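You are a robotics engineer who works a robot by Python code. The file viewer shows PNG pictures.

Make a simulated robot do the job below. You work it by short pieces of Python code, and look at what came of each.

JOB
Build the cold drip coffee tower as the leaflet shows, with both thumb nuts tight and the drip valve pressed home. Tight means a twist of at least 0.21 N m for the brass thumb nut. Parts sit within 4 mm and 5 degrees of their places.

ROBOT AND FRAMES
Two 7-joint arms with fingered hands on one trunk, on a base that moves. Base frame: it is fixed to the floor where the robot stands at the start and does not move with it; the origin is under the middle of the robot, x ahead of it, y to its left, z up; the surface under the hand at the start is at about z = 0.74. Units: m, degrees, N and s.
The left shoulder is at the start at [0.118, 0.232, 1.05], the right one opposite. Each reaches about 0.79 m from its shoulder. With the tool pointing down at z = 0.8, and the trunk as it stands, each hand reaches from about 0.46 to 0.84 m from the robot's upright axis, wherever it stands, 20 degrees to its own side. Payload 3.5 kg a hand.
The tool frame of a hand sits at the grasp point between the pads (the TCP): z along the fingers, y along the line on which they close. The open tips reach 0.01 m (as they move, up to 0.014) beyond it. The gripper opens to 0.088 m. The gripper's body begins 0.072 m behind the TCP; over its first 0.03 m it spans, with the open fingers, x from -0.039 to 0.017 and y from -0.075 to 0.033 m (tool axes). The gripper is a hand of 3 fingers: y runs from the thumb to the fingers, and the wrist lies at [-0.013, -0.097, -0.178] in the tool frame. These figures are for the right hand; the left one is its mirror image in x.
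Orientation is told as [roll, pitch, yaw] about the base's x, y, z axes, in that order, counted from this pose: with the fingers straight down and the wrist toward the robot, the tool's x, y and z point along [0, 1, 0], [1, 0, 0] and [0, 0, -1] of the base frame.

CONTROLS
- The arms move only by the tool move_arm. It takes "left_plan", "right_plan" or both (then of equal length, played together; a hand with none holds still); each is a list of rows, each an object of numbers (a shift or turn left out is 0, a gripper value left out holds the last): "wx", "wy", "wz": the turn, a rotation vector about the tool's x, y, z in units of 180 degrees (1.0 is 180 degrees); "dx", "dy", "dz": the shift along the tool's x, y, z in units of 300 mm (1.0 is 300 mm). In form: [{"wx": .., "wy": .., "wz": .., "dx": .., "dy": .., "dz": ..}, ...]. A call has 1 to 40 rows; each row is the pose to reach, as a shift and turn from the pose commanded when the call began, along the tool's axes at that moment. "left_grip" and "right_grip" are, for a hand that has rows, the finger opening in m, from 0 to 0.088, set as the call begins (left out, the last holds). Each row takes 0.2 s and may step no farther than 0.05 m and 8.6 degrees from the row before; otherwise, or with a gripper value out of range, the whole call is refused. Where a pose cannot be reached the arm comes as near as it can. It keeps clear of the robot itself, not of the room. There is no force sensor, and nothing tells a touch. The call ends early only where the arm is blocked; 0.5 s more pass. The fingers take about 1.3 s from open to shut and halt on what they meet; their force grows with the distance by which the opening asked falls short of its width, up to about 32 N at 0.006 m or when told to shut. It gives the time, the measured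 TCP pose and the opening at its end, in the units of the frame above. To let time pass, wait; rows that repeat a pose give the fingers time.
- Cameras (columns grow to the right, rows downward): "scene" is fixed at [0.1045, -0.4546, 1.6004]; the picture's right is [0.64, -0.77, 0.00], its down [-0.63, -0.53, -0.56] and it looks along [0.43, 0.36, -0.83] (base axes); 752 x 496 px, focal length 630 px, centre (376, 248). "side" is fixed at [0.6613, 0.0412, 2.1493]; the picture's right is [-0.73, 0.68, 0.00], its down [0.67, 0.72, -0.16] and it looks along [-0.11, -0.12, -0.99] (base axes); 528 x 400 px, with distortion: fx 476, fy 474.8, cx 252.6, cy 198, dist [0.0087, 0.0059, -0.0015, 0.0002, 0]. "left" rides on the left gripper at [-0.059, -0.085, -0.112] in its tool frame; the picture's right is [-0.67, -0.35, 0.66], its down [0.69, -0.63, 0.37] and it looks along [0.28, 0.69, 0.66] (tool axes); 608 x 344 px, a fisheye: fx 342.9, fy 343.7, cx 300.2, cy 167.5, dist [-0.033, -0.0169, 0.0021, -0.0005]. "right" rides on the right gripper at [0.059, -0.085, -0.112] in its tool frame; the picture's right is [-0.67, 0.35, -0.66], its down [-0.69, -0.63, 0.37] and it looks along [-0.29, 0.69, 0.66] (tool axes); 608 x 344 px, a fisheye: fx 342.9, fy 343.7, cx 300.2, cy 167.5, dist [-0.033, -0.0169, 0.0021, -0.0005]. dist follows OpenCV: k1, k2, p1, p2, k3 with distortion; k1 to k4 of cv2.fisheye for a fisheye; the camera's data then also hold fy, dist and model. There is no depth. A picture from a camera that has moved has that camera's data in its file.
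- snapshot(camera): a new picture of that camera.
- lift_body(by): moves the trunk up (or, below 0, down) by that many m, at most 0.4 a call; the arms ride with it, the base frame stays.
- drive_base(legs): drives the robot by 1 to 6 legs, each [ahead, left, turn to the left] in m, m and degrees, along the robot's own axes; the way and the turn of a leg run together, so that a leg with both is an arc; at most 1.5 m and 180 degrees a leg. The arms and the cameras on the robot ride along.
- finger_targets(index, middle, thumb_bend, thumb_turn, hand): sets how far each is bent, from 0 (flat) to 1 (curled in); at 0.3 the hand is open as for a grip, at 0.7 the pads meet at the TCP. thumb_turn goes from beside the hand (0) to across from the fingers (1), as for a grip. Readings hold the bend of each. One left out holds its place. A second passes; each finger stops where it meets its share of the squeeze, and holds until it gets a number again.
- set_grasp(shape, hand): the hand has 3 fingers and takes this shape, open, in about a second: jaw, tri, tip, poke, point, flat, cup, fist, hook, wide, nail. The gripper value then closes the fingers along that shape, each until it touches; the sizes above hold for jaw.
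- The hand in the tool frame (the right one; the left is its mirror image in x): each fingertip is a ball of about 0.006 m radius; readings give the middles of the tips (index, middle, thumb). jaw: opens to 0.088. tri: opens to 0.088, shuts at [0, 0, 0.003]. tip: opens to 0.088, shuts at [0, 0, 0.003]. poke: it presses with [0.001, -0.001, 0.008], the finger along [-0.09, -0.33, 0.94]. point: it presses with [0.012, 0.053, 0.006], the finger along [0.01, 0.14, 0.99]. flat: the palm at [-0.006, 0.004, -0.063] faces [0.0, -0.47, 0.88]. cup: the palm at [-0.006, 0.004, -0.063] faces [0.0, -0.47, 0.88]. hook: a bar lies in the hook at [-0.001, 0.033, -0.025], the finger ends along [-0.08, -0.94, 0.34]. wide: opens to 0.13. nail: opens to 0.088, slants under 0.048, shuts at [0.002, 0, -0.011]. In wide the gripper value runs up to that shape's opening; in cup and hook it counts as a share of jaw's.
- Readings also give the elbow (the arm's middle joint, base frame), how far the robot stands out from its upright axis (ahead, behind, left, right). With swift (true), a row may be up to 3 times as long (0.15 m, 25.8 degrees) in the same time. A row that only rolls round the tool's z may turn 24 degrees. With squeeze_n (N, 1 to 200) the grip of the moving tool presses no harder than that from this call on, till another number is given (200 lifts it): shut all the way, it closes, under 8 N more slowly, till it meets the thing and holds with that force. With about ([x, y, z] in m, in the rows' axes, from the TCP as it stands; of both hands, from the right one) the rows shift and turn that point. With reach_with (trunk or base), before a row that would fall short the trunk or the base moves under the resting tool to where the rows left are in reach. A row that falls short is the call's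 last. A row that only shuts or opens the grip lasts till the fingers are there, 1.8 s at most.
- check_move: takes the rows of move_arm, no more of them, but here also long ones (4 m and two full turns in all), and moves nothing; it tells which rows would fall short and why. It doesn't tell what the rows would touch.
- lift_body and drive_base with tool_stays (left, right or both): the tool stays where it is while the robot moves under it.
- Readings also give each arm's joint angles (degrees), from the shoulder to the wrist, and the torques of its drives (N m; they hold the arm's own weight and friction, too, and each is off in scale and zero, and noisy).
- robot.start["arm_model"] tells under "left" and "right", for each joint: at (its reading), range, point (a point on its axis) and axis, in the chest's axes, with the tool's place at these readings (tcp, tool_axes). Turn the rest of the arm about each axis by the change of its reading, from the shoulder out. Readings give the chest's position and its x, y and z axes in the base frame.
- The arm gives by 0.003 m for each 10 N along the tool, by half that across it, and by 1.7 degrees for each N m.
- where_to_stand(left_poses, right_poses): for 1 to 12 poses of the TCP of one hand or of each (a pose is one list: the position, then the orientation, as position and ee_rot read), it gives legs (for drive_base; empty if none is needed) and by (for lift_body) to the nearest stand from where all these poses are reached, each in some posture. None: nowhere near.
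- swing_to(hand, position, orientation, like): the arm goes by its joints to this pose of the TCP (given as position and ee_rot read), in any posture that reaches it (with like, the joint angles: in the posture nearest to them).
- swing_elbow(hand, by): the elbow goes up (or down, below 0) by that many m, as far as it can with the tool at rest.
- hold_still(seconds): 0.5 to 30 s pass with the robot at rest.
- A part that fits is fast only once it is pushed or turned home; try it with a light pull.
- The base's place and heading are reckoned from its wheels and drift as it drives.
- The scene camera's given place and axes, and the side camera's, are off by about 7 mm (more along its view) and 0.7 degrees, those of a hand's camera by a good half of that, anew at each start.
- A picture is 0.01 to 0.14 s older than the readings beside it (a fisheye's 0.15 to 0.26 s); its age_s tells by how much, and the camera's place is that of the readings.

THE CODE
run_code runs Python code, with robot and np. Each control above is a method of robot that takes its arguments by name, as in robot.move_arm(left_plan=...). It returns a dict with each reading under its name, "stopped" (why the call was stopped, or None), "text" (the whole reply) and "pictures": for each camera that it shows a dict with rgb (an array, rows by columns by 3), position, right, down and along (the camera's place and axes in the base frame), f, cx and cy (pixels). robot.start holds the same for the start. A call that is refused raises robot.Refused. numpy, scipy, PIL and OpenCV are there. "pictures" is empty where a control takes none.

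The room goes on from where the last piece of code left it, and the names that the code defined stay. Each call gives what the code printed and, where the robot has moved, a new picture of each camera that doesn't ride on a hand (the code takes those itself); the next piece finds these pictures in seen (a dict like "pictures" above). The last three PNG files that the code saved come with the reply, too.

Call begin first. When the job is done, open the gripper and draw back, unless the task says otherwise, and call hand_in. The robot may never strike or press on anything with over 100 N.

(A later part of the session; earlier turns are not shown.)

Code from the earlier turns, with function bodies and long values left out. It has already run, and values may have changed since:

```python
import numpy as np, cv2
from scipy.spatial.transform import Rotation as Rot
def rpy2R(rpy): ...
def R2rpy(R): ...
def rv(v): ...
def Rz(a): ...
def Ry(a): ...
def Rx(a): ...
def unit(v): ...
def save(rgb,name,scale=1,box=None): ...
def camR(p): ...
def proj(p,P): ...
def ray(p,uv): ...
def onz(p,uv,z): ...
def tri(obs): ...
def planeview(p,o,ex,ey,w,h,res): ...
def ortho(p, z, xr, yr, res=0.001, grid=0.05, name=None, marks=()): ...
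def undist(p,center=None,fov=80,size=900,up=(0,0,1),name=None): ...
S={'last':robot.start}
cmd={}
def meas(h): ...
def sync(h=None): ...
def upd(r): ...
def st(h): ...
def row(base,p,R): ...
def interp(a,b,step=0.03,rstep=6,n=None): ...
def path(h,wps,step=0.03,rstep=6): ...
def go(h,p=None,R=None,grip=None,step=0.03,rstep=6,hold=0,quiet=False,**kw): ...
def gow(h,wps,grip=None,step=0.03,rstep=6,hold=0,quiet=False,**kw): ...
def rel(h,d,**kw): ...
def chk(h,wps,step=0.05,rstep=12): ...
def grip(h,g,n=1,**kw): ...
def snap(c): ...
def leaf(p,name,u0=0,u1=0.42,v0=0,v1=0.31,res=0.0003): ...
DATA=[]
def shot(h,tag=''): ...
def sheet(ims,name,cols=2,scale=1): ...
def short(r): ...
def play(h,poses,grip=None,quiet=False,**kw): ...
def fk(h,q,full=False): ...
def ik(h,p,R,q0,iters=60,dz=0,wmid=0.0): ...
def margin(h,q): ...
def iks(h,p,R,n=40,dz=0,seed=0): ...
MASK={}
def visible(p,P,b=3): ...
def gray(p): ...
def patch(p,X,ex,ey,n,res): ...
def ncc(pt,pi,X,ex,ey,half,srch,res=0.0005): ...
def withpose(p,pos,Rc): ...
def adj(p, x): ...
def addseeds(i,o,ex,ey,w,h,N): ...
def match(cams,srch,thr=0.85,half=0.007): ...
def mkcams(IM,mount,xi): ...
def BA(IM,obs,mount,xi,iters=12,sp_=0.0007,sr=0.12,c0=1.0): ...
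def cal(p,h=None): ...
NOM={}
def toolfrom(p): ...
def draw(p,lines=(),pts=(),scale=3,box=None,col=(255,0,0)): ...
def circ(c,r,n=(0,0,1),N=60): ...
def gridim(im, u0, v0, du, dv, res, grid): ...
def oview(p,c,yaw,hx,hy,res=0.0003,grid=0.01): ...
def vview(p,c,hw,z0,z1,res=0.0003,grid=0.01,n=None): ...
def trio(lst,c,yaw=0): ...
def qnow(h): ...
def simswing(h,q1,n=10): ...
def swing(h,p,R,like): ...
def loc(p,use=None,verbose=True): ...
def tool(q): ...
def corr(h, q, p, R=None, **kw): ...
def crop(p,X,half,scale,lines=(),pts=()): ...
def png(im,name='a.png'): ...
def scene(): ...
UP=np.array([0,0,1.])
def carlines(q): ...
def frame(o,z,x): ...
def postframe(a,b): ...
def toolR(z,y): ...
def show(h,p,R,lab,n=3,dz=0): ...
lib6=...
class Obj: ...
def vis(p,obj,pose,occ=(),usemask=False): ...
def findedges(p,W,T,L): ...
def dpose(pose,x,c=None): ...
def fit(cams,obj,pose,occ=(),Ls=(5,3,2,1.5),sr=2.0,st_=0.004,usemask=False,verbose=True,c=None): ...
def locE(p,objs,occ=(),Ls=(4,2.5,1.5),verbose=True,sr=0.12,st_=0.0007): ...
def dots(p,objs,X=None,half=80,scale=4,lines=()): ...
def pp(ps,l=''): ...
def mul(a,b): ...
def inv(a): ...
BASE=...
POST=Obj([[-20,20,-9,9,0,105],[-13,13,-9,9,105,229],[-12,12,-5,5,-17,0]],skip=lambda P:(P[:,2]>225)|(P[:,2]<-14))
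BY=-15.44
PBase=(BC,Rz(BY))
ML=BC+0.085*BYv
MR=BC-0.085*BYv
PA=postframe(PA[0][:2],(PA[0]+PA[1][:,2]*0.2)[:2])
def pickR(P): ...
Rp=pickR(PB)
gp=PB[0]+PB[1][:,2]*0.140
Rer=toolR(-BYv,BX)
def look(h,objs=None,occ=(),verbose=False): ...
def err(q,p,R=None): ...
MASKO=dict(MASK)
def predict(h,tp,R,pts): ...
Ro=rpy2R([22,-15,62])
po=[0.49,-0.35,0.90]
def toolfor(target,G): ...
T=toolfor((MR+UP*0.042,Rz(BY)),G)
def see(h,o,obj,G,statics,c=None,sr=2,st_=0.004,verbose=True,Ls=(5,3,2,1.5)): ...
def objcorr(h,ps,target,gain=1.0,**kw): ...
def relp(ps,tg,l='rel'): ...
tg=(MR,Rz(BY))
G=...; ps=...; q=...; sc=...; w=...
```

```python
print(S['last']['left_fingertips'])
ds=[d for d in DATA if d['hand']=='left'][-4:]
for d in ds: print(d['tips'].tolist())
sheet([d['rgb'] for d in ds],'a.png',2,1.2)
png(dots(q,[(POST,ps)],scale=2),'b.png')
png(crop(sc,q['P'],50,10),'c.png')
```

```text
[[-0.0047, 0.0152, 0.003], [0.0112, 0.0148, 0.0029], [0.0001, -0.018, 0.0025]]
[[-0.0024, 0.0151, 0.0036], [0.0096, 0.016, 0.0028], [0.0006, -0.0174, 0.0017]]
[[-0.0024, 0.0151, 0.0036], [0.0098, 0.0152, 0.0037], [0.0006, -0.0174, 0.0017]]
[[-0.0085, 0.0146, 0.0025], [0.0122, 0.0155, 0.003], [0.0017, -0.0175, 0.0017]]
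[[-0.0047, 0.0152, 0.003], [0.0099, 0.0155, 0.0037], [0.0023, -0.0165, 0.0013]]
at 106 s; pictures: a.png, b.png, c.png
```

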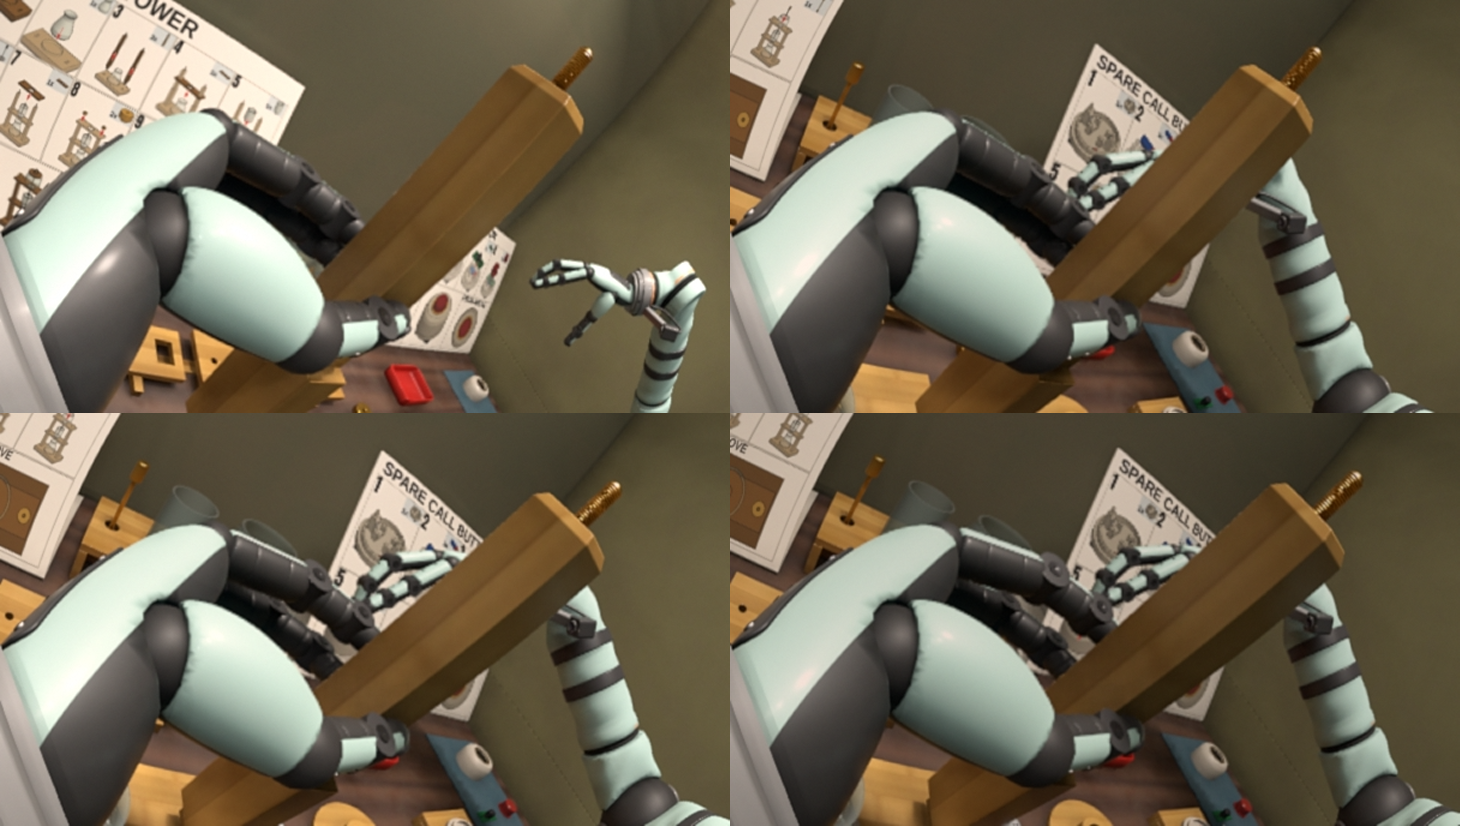

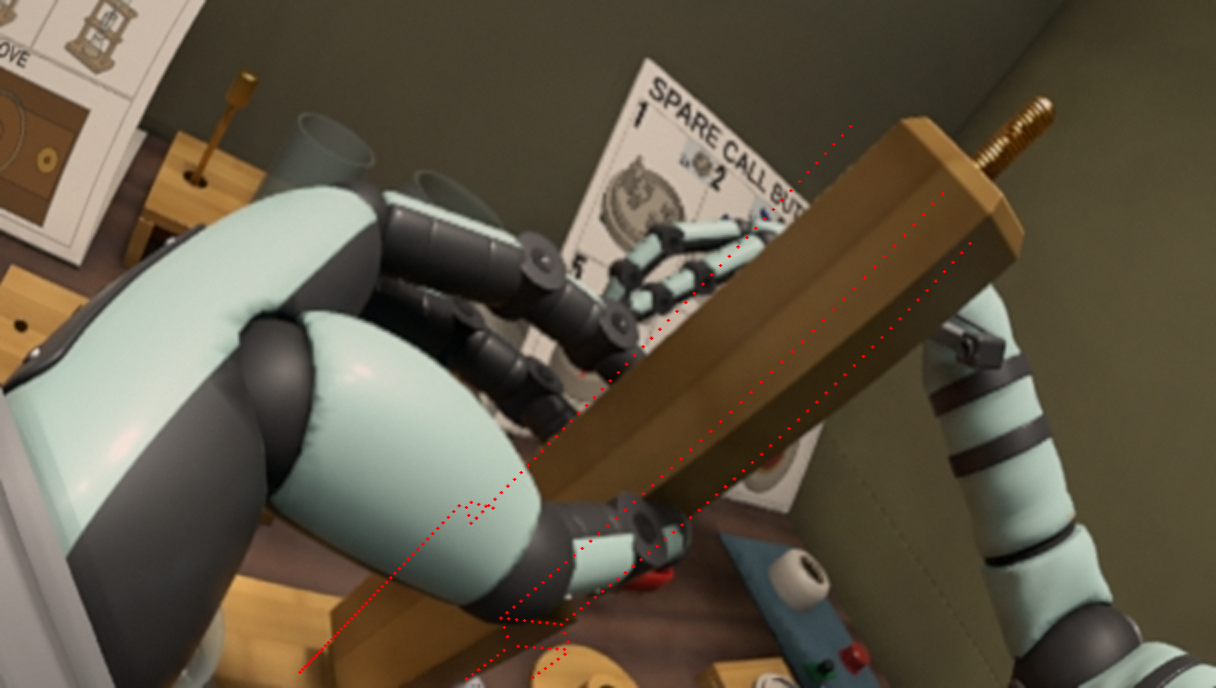

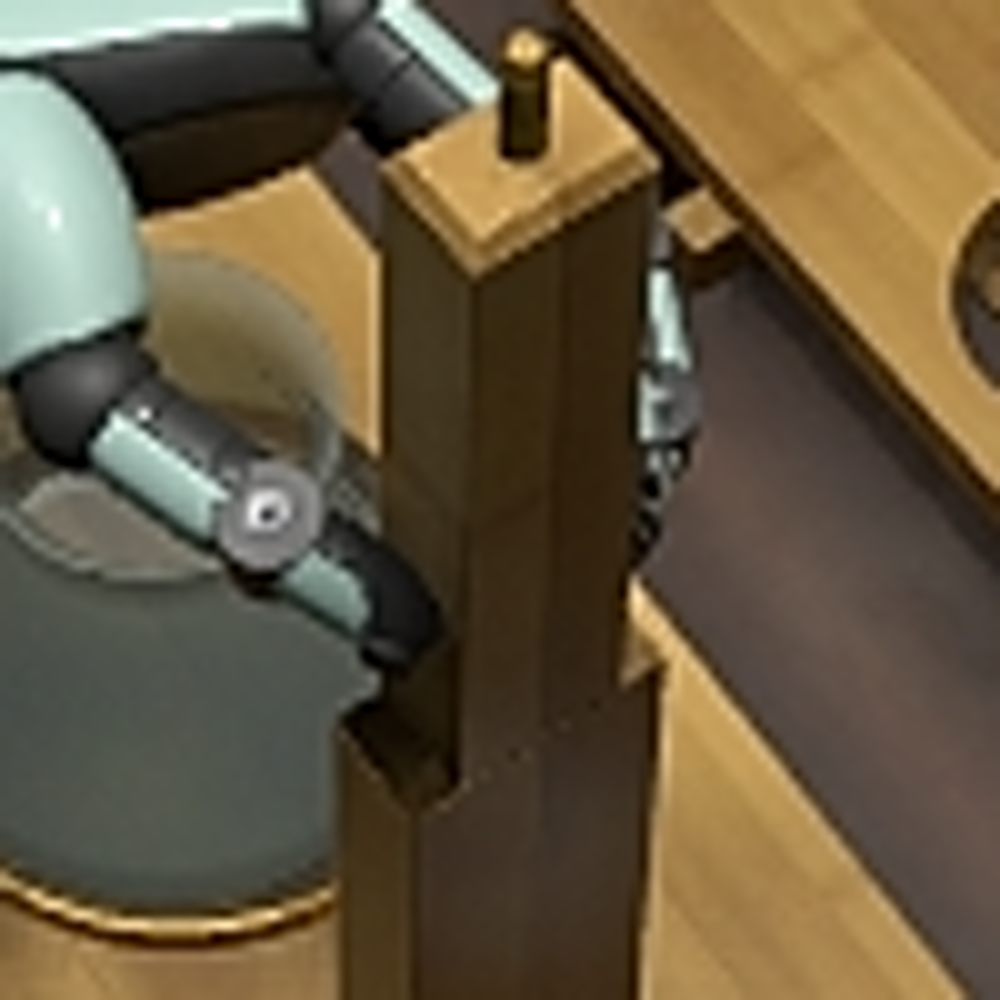

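```python
lib6=lib6.replace("(c[:,0]>45)","(c[:,0]>28)").replace("pk[i,j]>14","pk[i,j]>8"); open('lib6.py','w').write(lib6)
_o=Obj; exec(lib6)
def fit2(cams,obj,pose,occ,c=None,sr=3,st_=0.005):
    ps=fit(cams[1:],obj,pose,occ,usemask=True,sr=sr,st_=st_,verbose=False,c=c,Ls=(8,5,3,2))
    return fit(cams,obj,ps,occ,usemask=True,sr=sr,st_=st_,c=c,Ls=(8,4,2,1.5))
ps=fit2([q,w,sc],POST,ps,[(BASE,PBase)],q['P']); relp(ps,tg)
im1=dots(q,[(POST,ps)],scale=1.5)
qs=[]
for i in range(3):
    qs.append(look('left')); print(qs[-1]['tips'].tolist(),S['last']['left_finger_gap'])
sheet([im1]+[dots(x,[(POST,ps)],scale=1.5) for x in qs],'a.png',2)
sheet([dots(w,[(POST,ps),(BASE,PBase)],MR+UP*0.06,90,4),dots(sc,[(POST,ps),(BASE,PBase)],MR+UP*0.12,72,5)],'b.png')
```

```text
fit n [24, 205, 260] med 0.23 d deg [ 0.13 -0.14  0.15] mm [-0.27 -0.23  0.17] sd [0.12 0.1  0.4 ] [0.16 0.19 0.43]
rel mm [-0.4  4.3 17.5] deg [1.86 0.08 1.36]
[[-0.0024, 0.0151, 0.0025], [0.0109, 0.0132, 0.002], [-0.002, -0.0177, 0.0029]] 0.0171
[[-0.0071, 0.0135, 0.002], [0.0107, 0.0145, 0.0027], [0.0009, -0.0176, 0.0023]] 0.0171
[[-0.0092, 0.0143, 0.0034], [0.0107, 0.0145, 0.0027], [0.0009, -0.0176, 0.0023]] 0.0164
at 107 s; pictures: scene, side, a.png, b.png
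```

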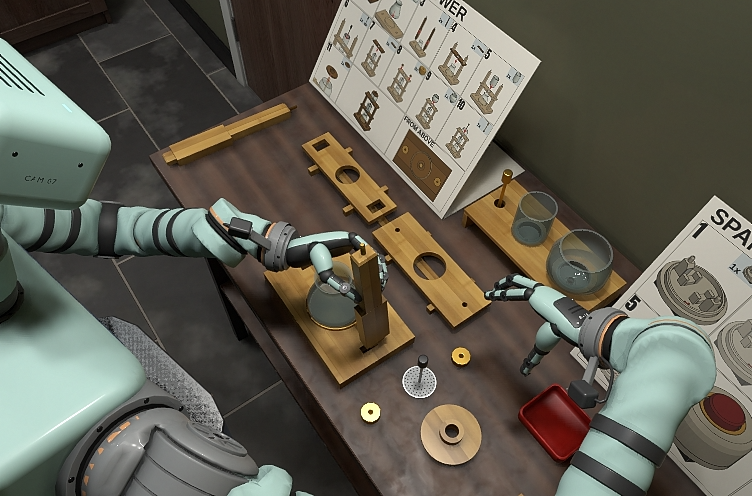

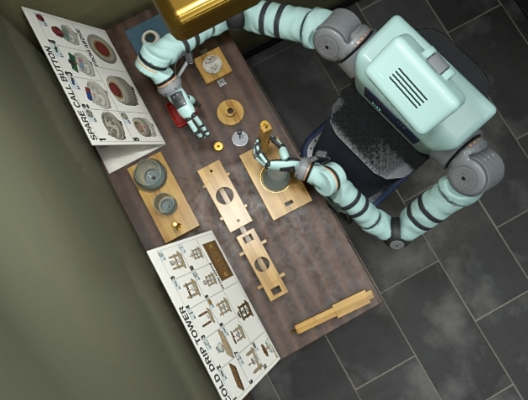

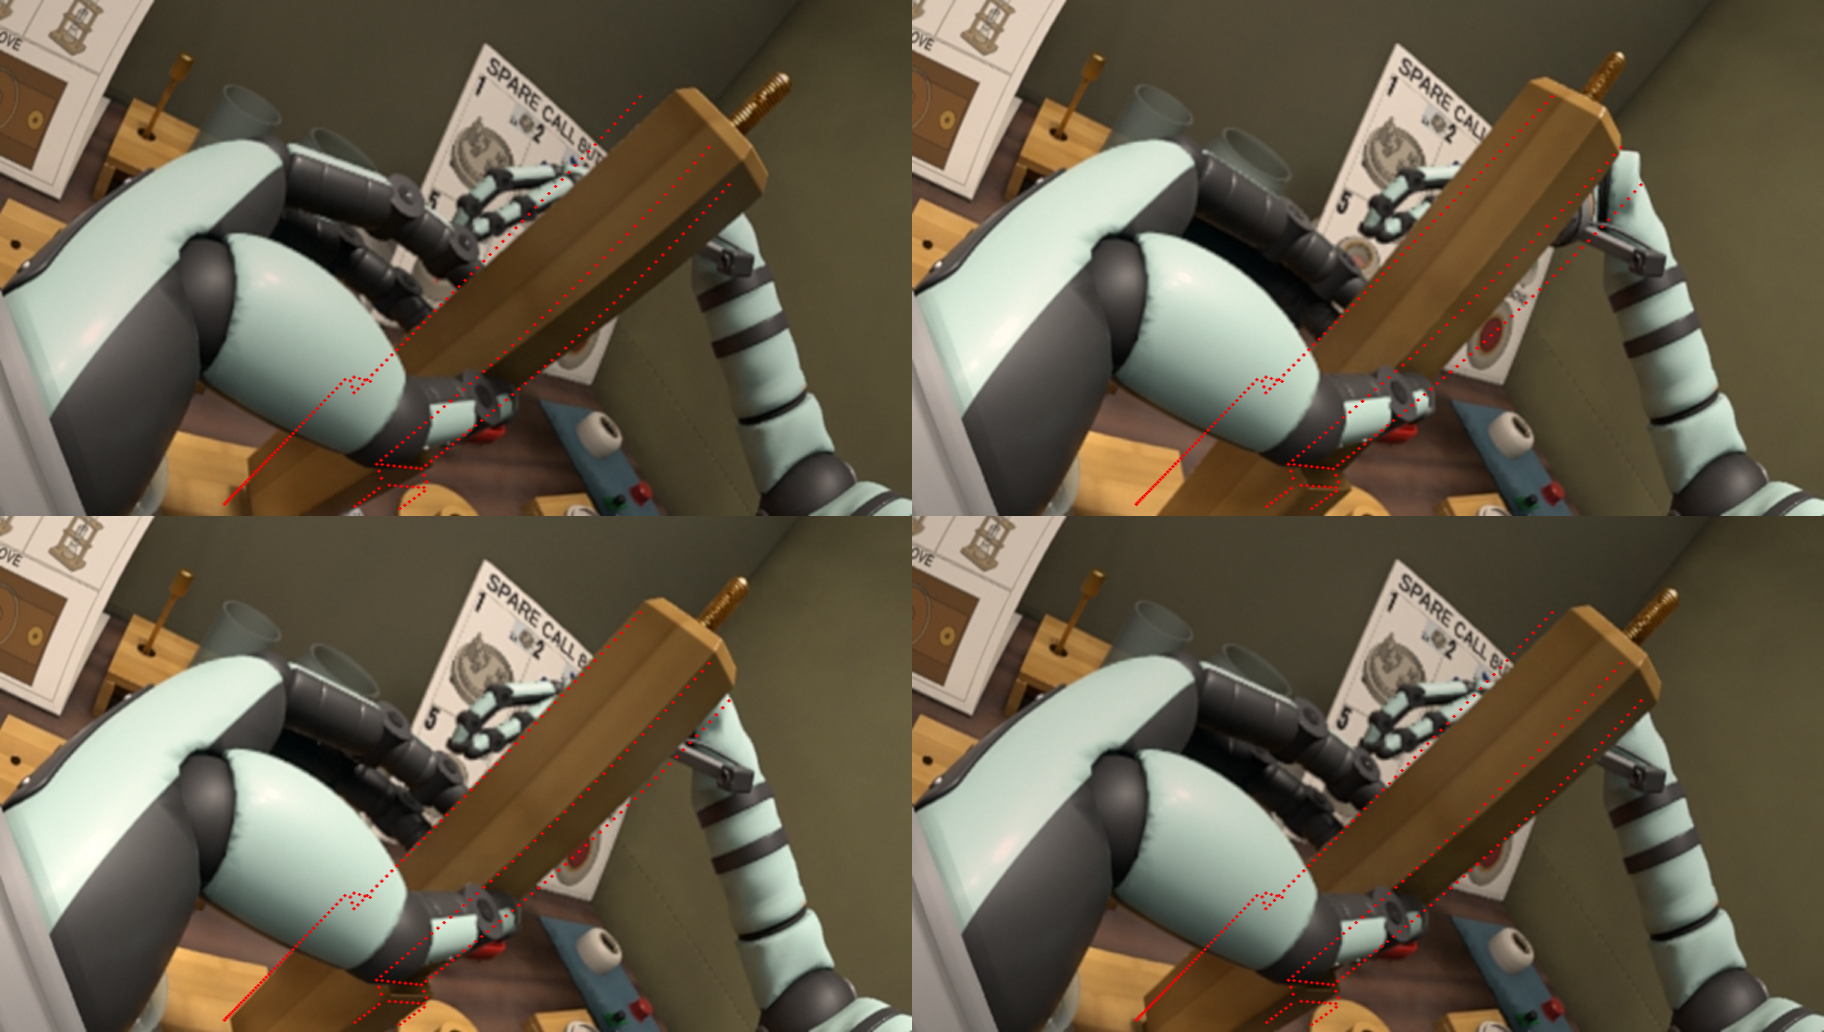

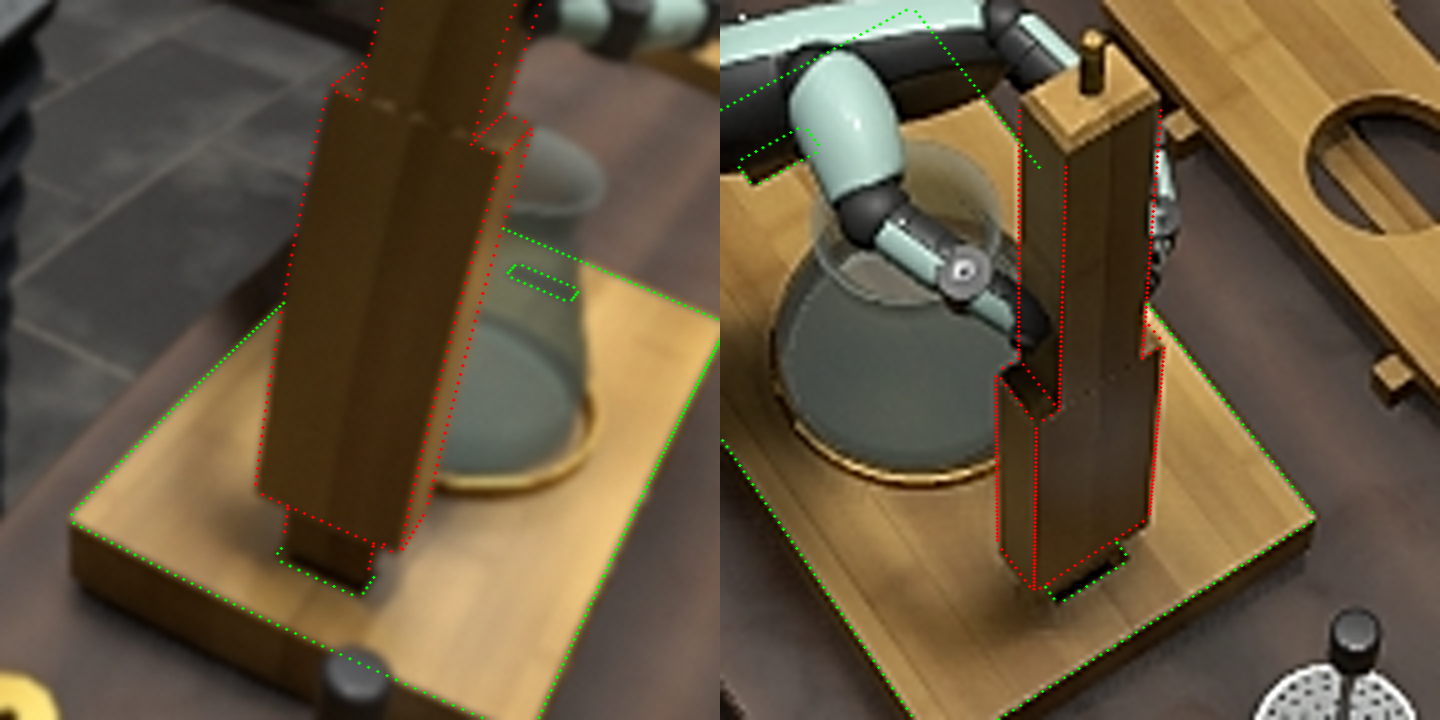

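```python
rel('left',[0,0,0.006],squeeze_n=14,hold=3)
qs=[]
for i in range(4):
    qs.append(look('left')); print(qs[-1]['tips'].tolist(),S['last']['left_finger_gap'])
sheet([x['rgb'] for x in qs],'a.png',2,1.2)
```

```text
left t 108.2 pos [ 0.4103 -0.1891  0.934 ] rpy [-87.0, -0.7, -13.2] gap 0.0186 err mm [0.7 2.2 1.6] deg [ 0.1 -0.1  0. ]
   q [49.7, 12.5, -46.5, 118.7, 30.1, -45.0, 116.6] tq [11.22, -1.17, 2.38, 2.25, -0.27, 0.98, -0.05] bend [0.62, 0.62, 0.6, 1.0] elbow [0.2869, 0.2493, 0.7892]
[[-0.0053, 0.0148, 0.0031], [0.0107, 0.0145, 0.0027], [-0.0011, -0.018, 0.003]] 0.0192
[[-0.0053, 0.0148, 0.0031], [0.0107, 0.0145, 0.0027], [0.0003, -0.0181, 0.0028]] 0.0193
[[-0.0053, 0.0148, 0.0031], [0.0107, 0.0145, 0.0027], [0.0003, -0.0181, 0.0028]] 0.0193
[[-0.0053, 0.0148, 0.0031], [0.0107, 0.0145, 0.0027], [0.0003, -0.0181, 0.0028]] 0.0193
at 110 s; pictures: scene, side, a.png
```

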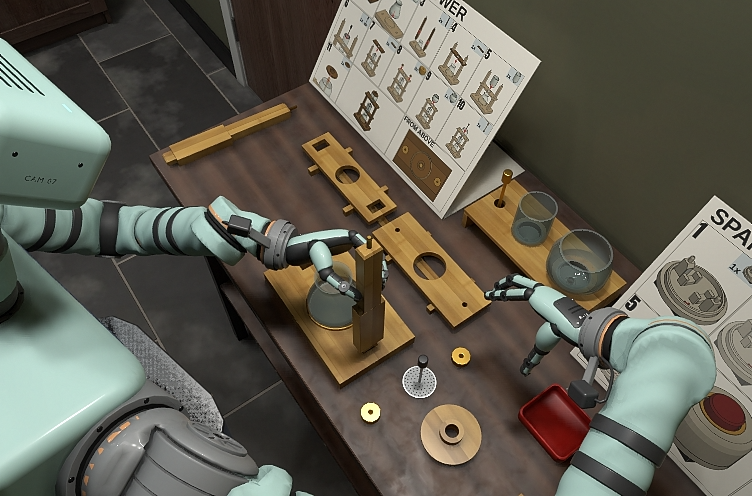

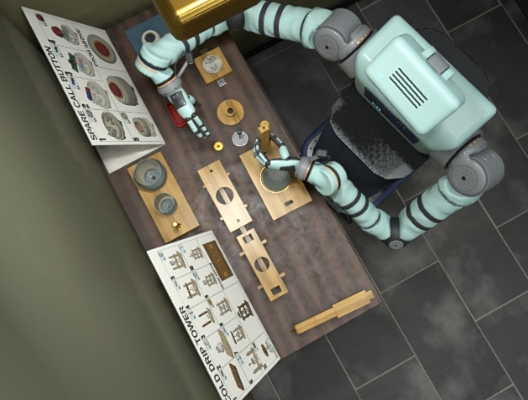

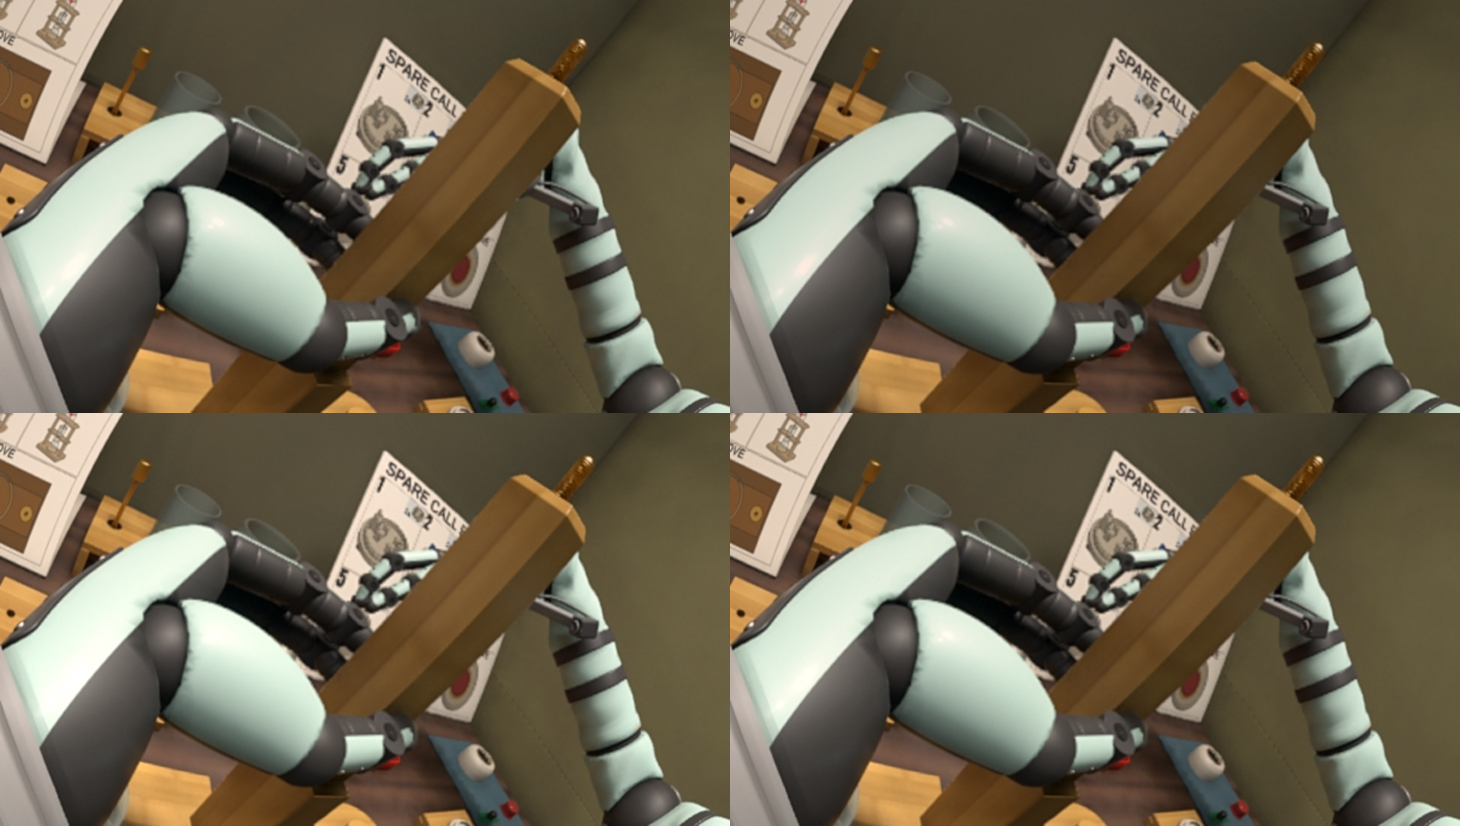

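```python
def see(h,o,obj,G,statics,wide=False,verbose=True):
    q=look(h); ps=mul((q['P'],q['R']),G)
    w=look(o,statics,[(obj,ps)],verbose=False); sc=scene()
    if wide: ps=fit([w,sc],obj,ps,statics,usemask=True,sr=3,st_=0.005,verbose=False,c=q['P'],Ls=(8,5,3,2))
    ps=fit([q,w,sc],obj,ps,statics,usemask=True,sr=2,st_=0.003,verbose=verbose,c=q['P'],Ls=(5,3,2,1.5))
    return q,w,sc,ps,mul(inv((q['P'],q['R'])),ps)
STAT=[(BASE,PBase)]
q,w,sc,ps,G=see('left','right',POST,G,STAT,True); relp(ps,tg)
for dz in (0.023,0.021):
    objcorr('left',ps,(MR+UP*dz,Rz(BY)),step=0.004,quiet=True)
    q,w,sc,ps,G=see('left','right',POST,G,STAT); relp(ps,tg)
st('left')
sheet([dots(w,[(POST,ps),(BASE,PBase)],MR+UP*0.015,40,9),dots(q,[(POST,ps)],scale=1.2),dots(sc,[(POST,ps),(BASE,PBase)],MR+UP*0.015,30,12),crop(w,MR+UP*0.015,40,9)],'a.png')
```

```text
fit n [103, 203, 266] med 0.28 d deg [ 0.14 -0.19  0.56] mm [-0.5  -0.38  0.  ] sd [0.08 0.05 0.31] [0.06 0.11 0.31]
rel mm [-2.1 -2.1 25. ] deg [-0.18  0.48  0.97]
fit n [90, 193, 263] med 0.27 d deg [-0.17  0.46 -0.12] mm [-0.32 -0.69  0.3 ] sd [0.09 0.05 0.32] [0.06 0.11 0.34]
rel mm [-1.3 -1.8 23.4] deg [-0.62  0.61 -0.07]
fit n [95, 204, 262] med 0.22 d deg [ 0.   -0.05  0.24] mm [-0.21  0.63  0.39] sd [0.08 0.05 0.31] [0.06 0.11 0.36]
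rel mm [-0.7 -0.6 21.2] deg [0.15 0.08 0.08]
left t 114.5 pos [ 0.4116 -0.188   0.9294] rpy [-86.5, -1.5, -14.2] gap 0.0186 err mm [0.7 1.6 1.4] deg [-0.1  0.2 -0.1]
   q [50.4, 13.9, -47.1, 118.0, 30.9, -42.8, 115.1] tq [11.27, -1.45, 2.67, 2.29, -0.31, 0.94, 0.01] bend [0.62, 0.62, 0.61, 1.0] elbow [0.2942, 0.251, 0.7906]
at 115 s; pictures: scene, side, a.png
```

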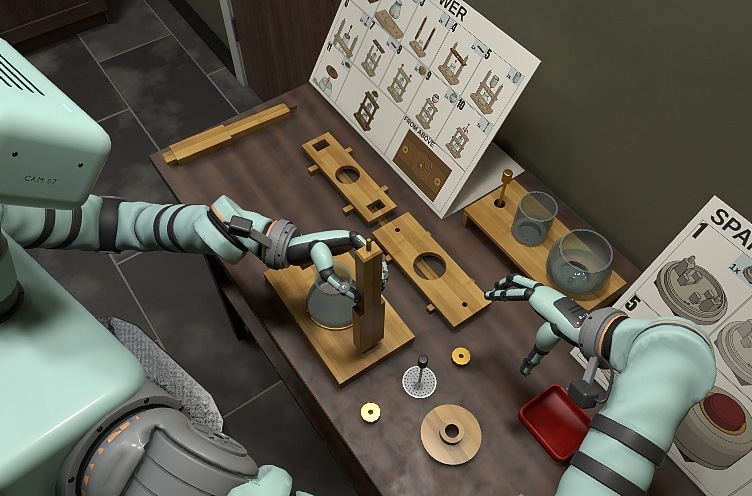

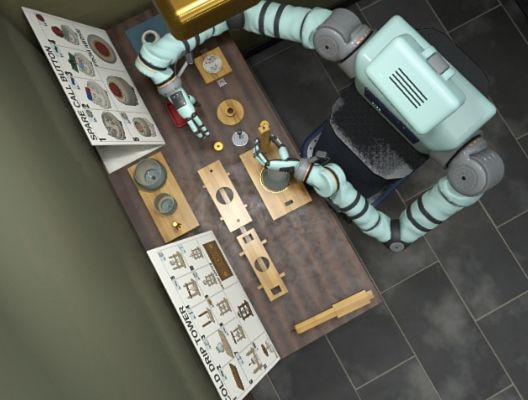

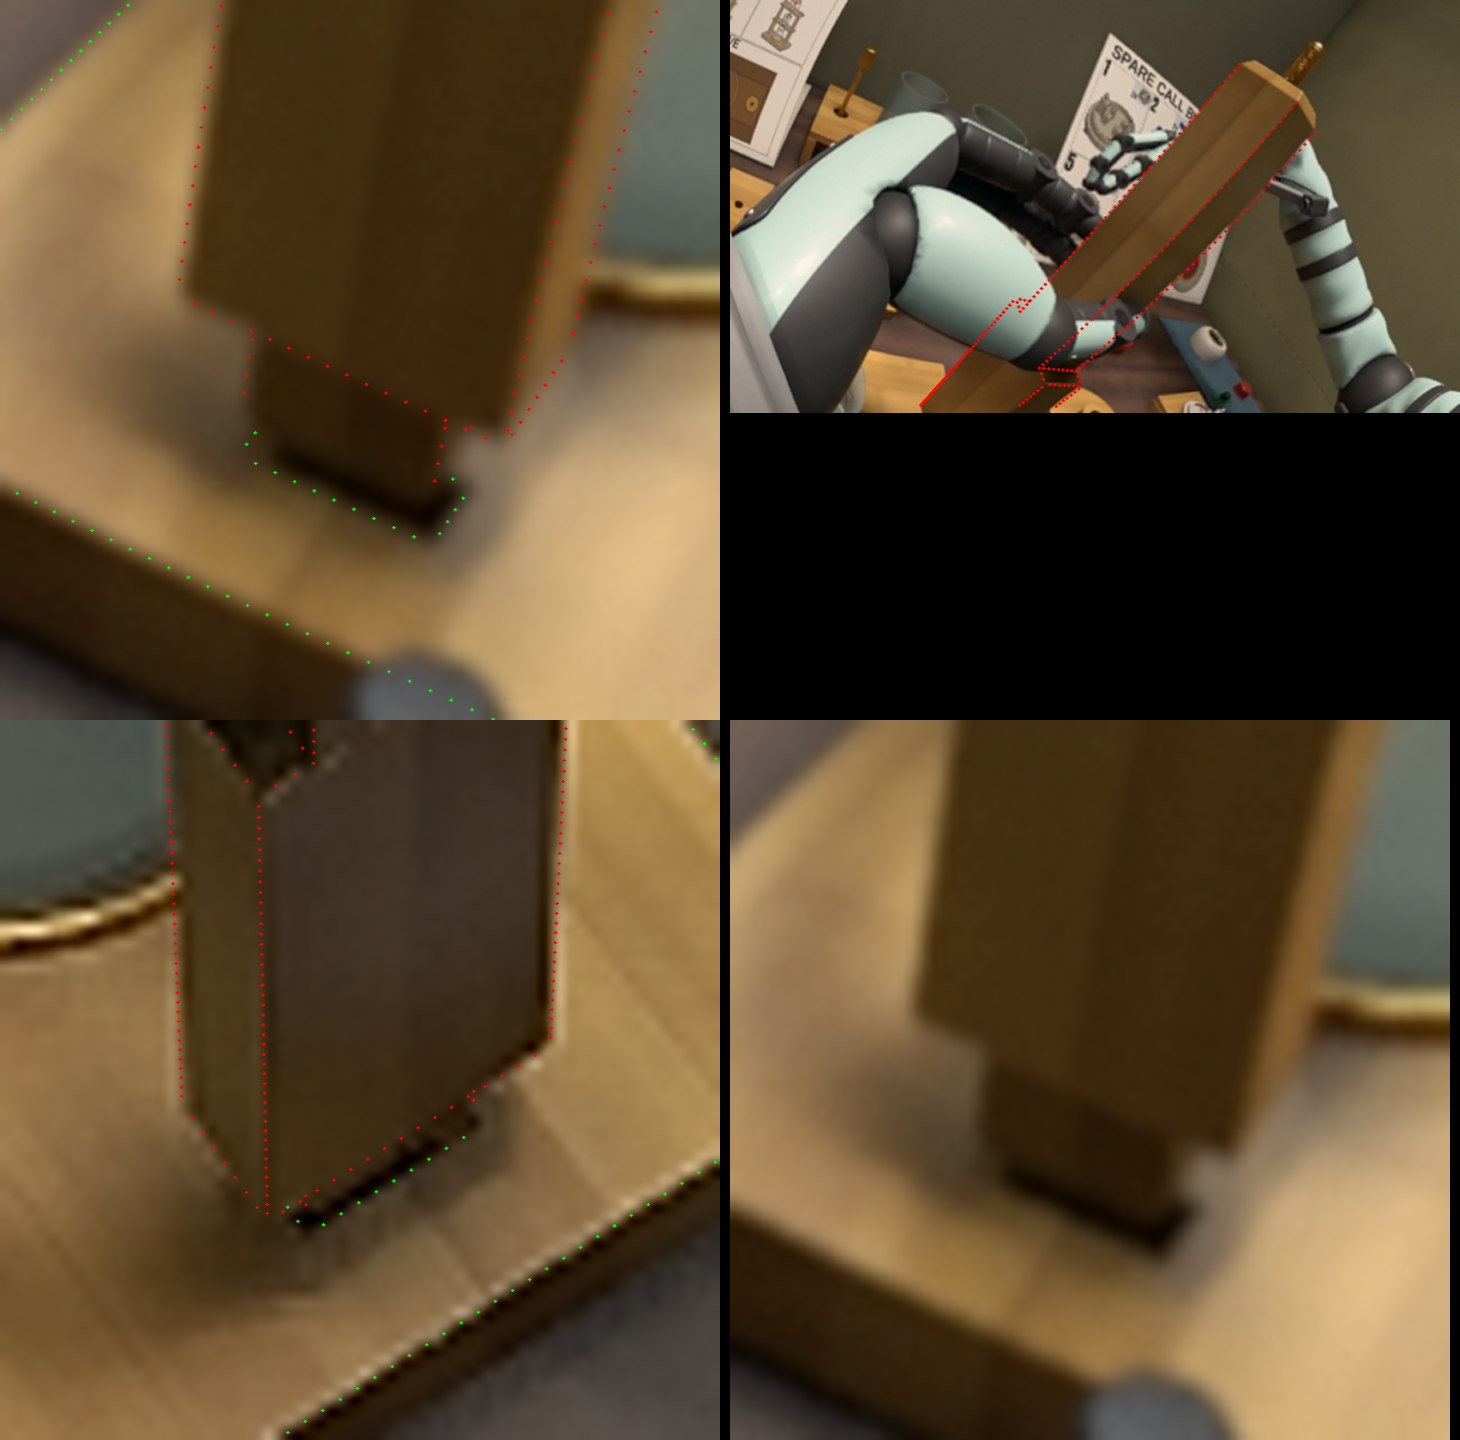

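```python
objcorr('left',ps,(MR+UP*0.014,Rz(BY)),step=0.002,quiet=True)
q,w,sc,ps,G=see('left','right',POST,G,STAT); relp(ps,tg); st('left')
sheet([dots(w,[(POST,ps),(BASE,PBase)],MR+UP*0.015,40,9),crop(w,MR+UP*0.015,40,9)],'a.png')
```

```text
fit n [85, 206, 255] med 0.31 d deg [-0.06  0.24 -0.36] mm [-0.32  0.02 -1.03] sd [0.09 0.05 0.32] [0.06 0.12 0.34]
rel mm [-0.2  1.3 12.9] deg [-0.14 -0.   -0.16]
left t 116.6 pos [ 0.4126 -0.187   0.9222] rpy [-86.6, -1.9, -14.1] gap 0.0191 err mm [1.  1.9 1.4] deg [-0.1 -0.1  0.1]
   q [49.4, 14.4, -47.6, 117.5, 30.0, -40.6, 113.8] tq [11.26, -1.45, 2.05, 2.94, -0.27, 0.98, -0.05] bend [0.62, 0.62, 0.6, 1.0] elbow [0.2893, 0.257, 0.787]
at 117 s; pictures: scene, side, a.png
```

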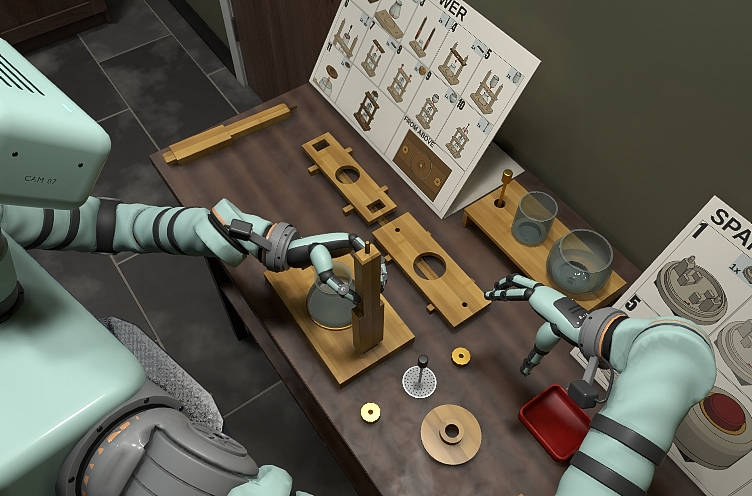

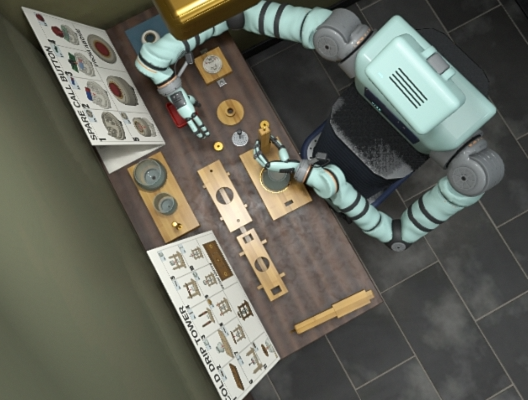

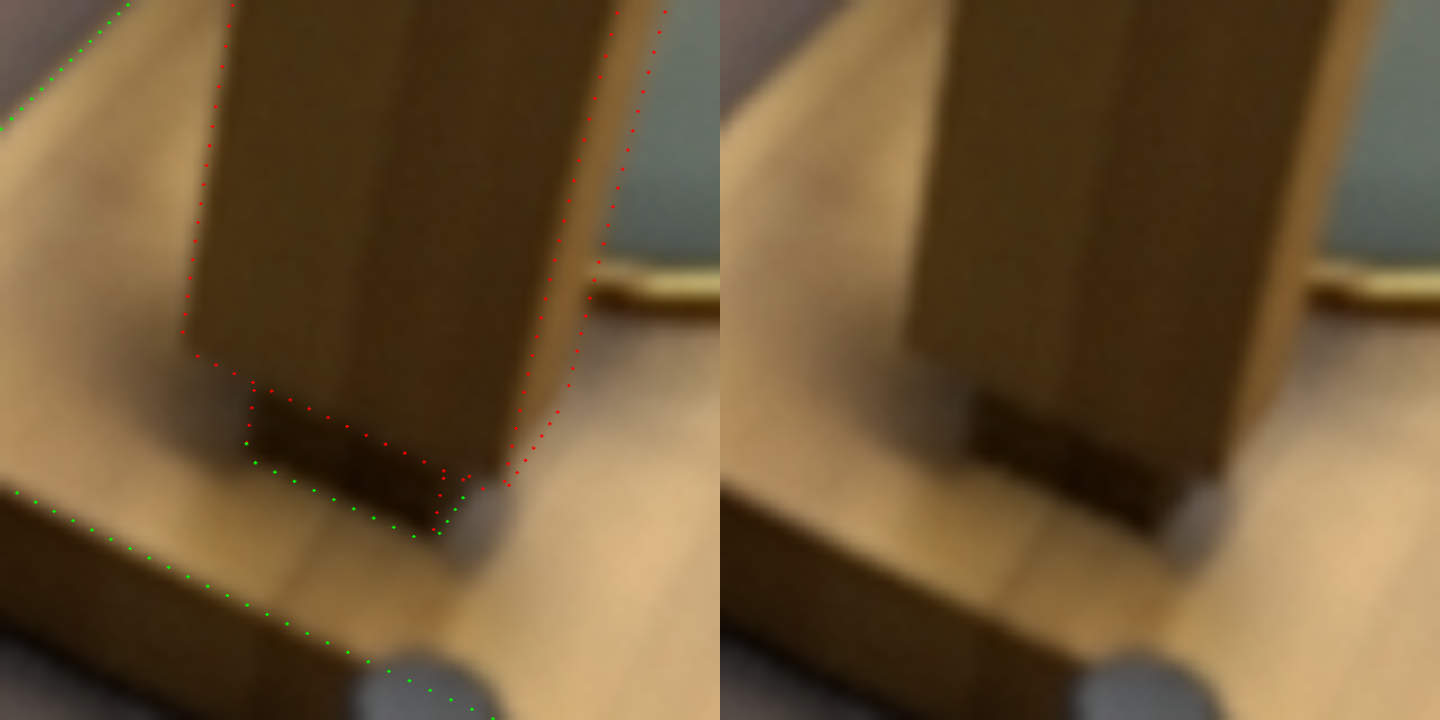

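```python
for d in (0.005,0.005,0.004):
    rel('left',[0,0,-d],step=0.002,quiet=True)
    q,w,sc,ps,G=see('left','right',POST,G,STAT); relp(ps,tg); print('  G',(G[0]*1000).round(1),'true-cmd',((q['P']-cmd['left'][0])*1000).round(1),S['last']['left_joint torques'],q['tips'].tolist())
sheet([dots(w,[(POST,ps),(BASE,PBase)],MR+UP*0.015,40,9),crop(w,MR+UP*0.015,40,9)],'a.png')
```

```text
fit n [98, 210, 269] med 0.23 d deg [0.11 0.27 0.63] mm [ 0.43 -0.04  0.53] sd [0.08 0.05 0.32] [0.06 0.11 0.35]
rel mm [-0.2  0.6  7.9] deg [-0.11  0.22  0.39]
  G [140.9  -7.3  11.8] true-cmd [1.4 2.1 1.2] [11.69, -1.71, 2.22, 2.53, -0.2, 1.03, 0.03] [[-0.005, 0.0146, 0.0026], [0.0096, 0.0144, 0.0031], [-0.0019, -0.0178, 0.0027]]
fit n [104, 223, 274] med 0.25 d deg [-0.03 -0.09  0.15] mm [ 0.02  0.11 -0.42] sd [0.08 0.05 0.31] [0.06 0.11 0.38]
rel mm [-0.4  0.4  3.3] deg [-0.12  0.18  0.57]
  G [141.3  -7.1  11.8] true-cmd [1.1 1.8 1.9] [10.9, -1.55, 2.19, 2.62, -0.24, 0.88, 0.03] [[-0.005, 0.0146, 0.0026], [0.0096, 0.0144, 0.0031], [-0.0003, -0.0179, 0.0031]]
fit n [108, 213, 272] med 0.30 d deg [ 0.26 -0.21  0.39] mm [ 0.89 -1.09  1.83] sd [0.09 0.05 0.31] [0.06 0.12 0.33]
rel mm [-0.5  0.5  0.9] deg [0.14 0.05 0.96]
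  G [139.6  -5.5  11.8] true-cmd [-0.3  2.6  1.7] [9.46, -0.91, 1.63, 1.79, -0.07, 0.27, -0.02] [[-0.0036, 0.0154, 0.0034], [0.0096, 0.0144, 0.0031], [-0.0016, -0.0175, 0.003]]
at 122 s; pictures: scene, side, a.png
```

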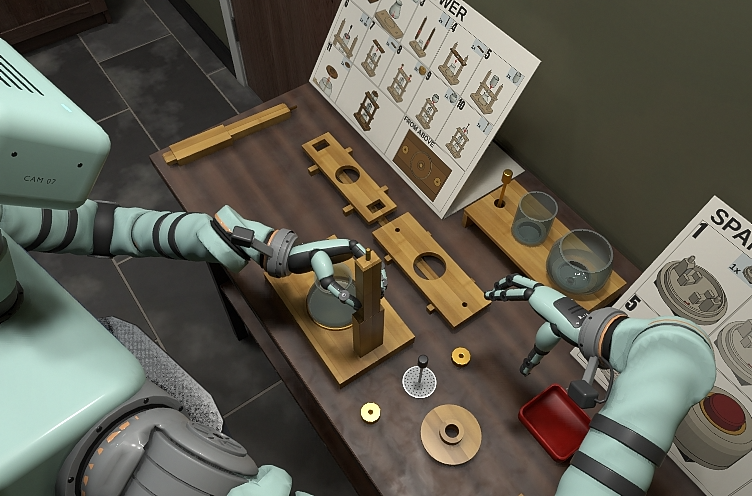

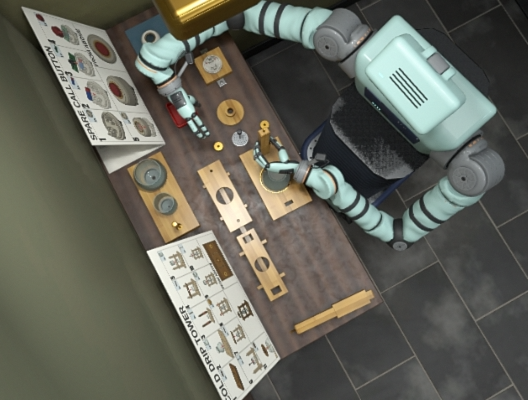

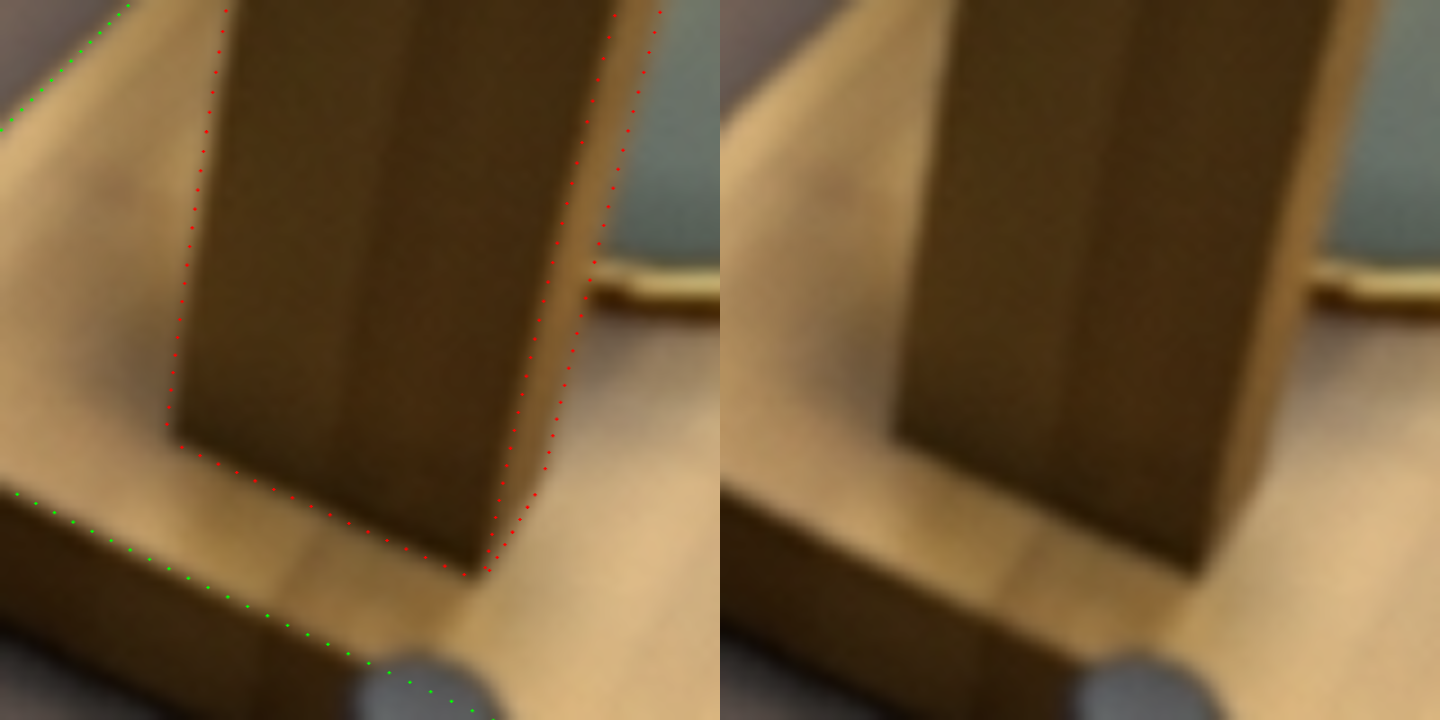

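```python
def rep():
    global q,w,sc,ps,G
    q,w,sc,ps,G=see('left','right',POST,G,STAT,verbose=False); relp(ps,tg); print('  G',(G[0]*1000).round(1),'true-cmd',((q['P']-cmd['left'][0])*1000).round(1),S['last']['left_joint torques'],q['tips'].tolist())
ws=[w]
for d in (0.003,0.003):
    rel('left',[0,0,-d],step=0.0015,quiet=True); rep(); ws.append(w)
sheet([crop(x,MR+UP*0.005,30,9) for x in ws],'a.png',3)
```

```text
rel mm [-0.4  1.2  0.1] deg [ 0.07  0.06 -0.14]
  G [139.6  -6.4  11.3] true-cmd [0.4 2.8 4. ] [7.35, -0.42, 0.48, 0.3, -0.03, -0.93, -0.28] [[-0.005, 0.0141, 0.0034], [0.0085, 0.0162, 0.0023], [-0.0024, -0.0179, 0.003]]
rel mm [-0.6  0.3 -0.4] deg [0.01 0.03 0.67]
  G [137.   -5.4  11.2] true-cmd [-0.7  2.7  3.8] [6.51, 1.06, -0.37, -0.96, -0.09, -1.69, -0.52] [[-0.006, 0.0152, 0.0031], [0.0085, 0.0162, 0.0023], [-0.0029, -0.0184, 0.0018]]
at 126 s; pictures: scene, side, a.png
```

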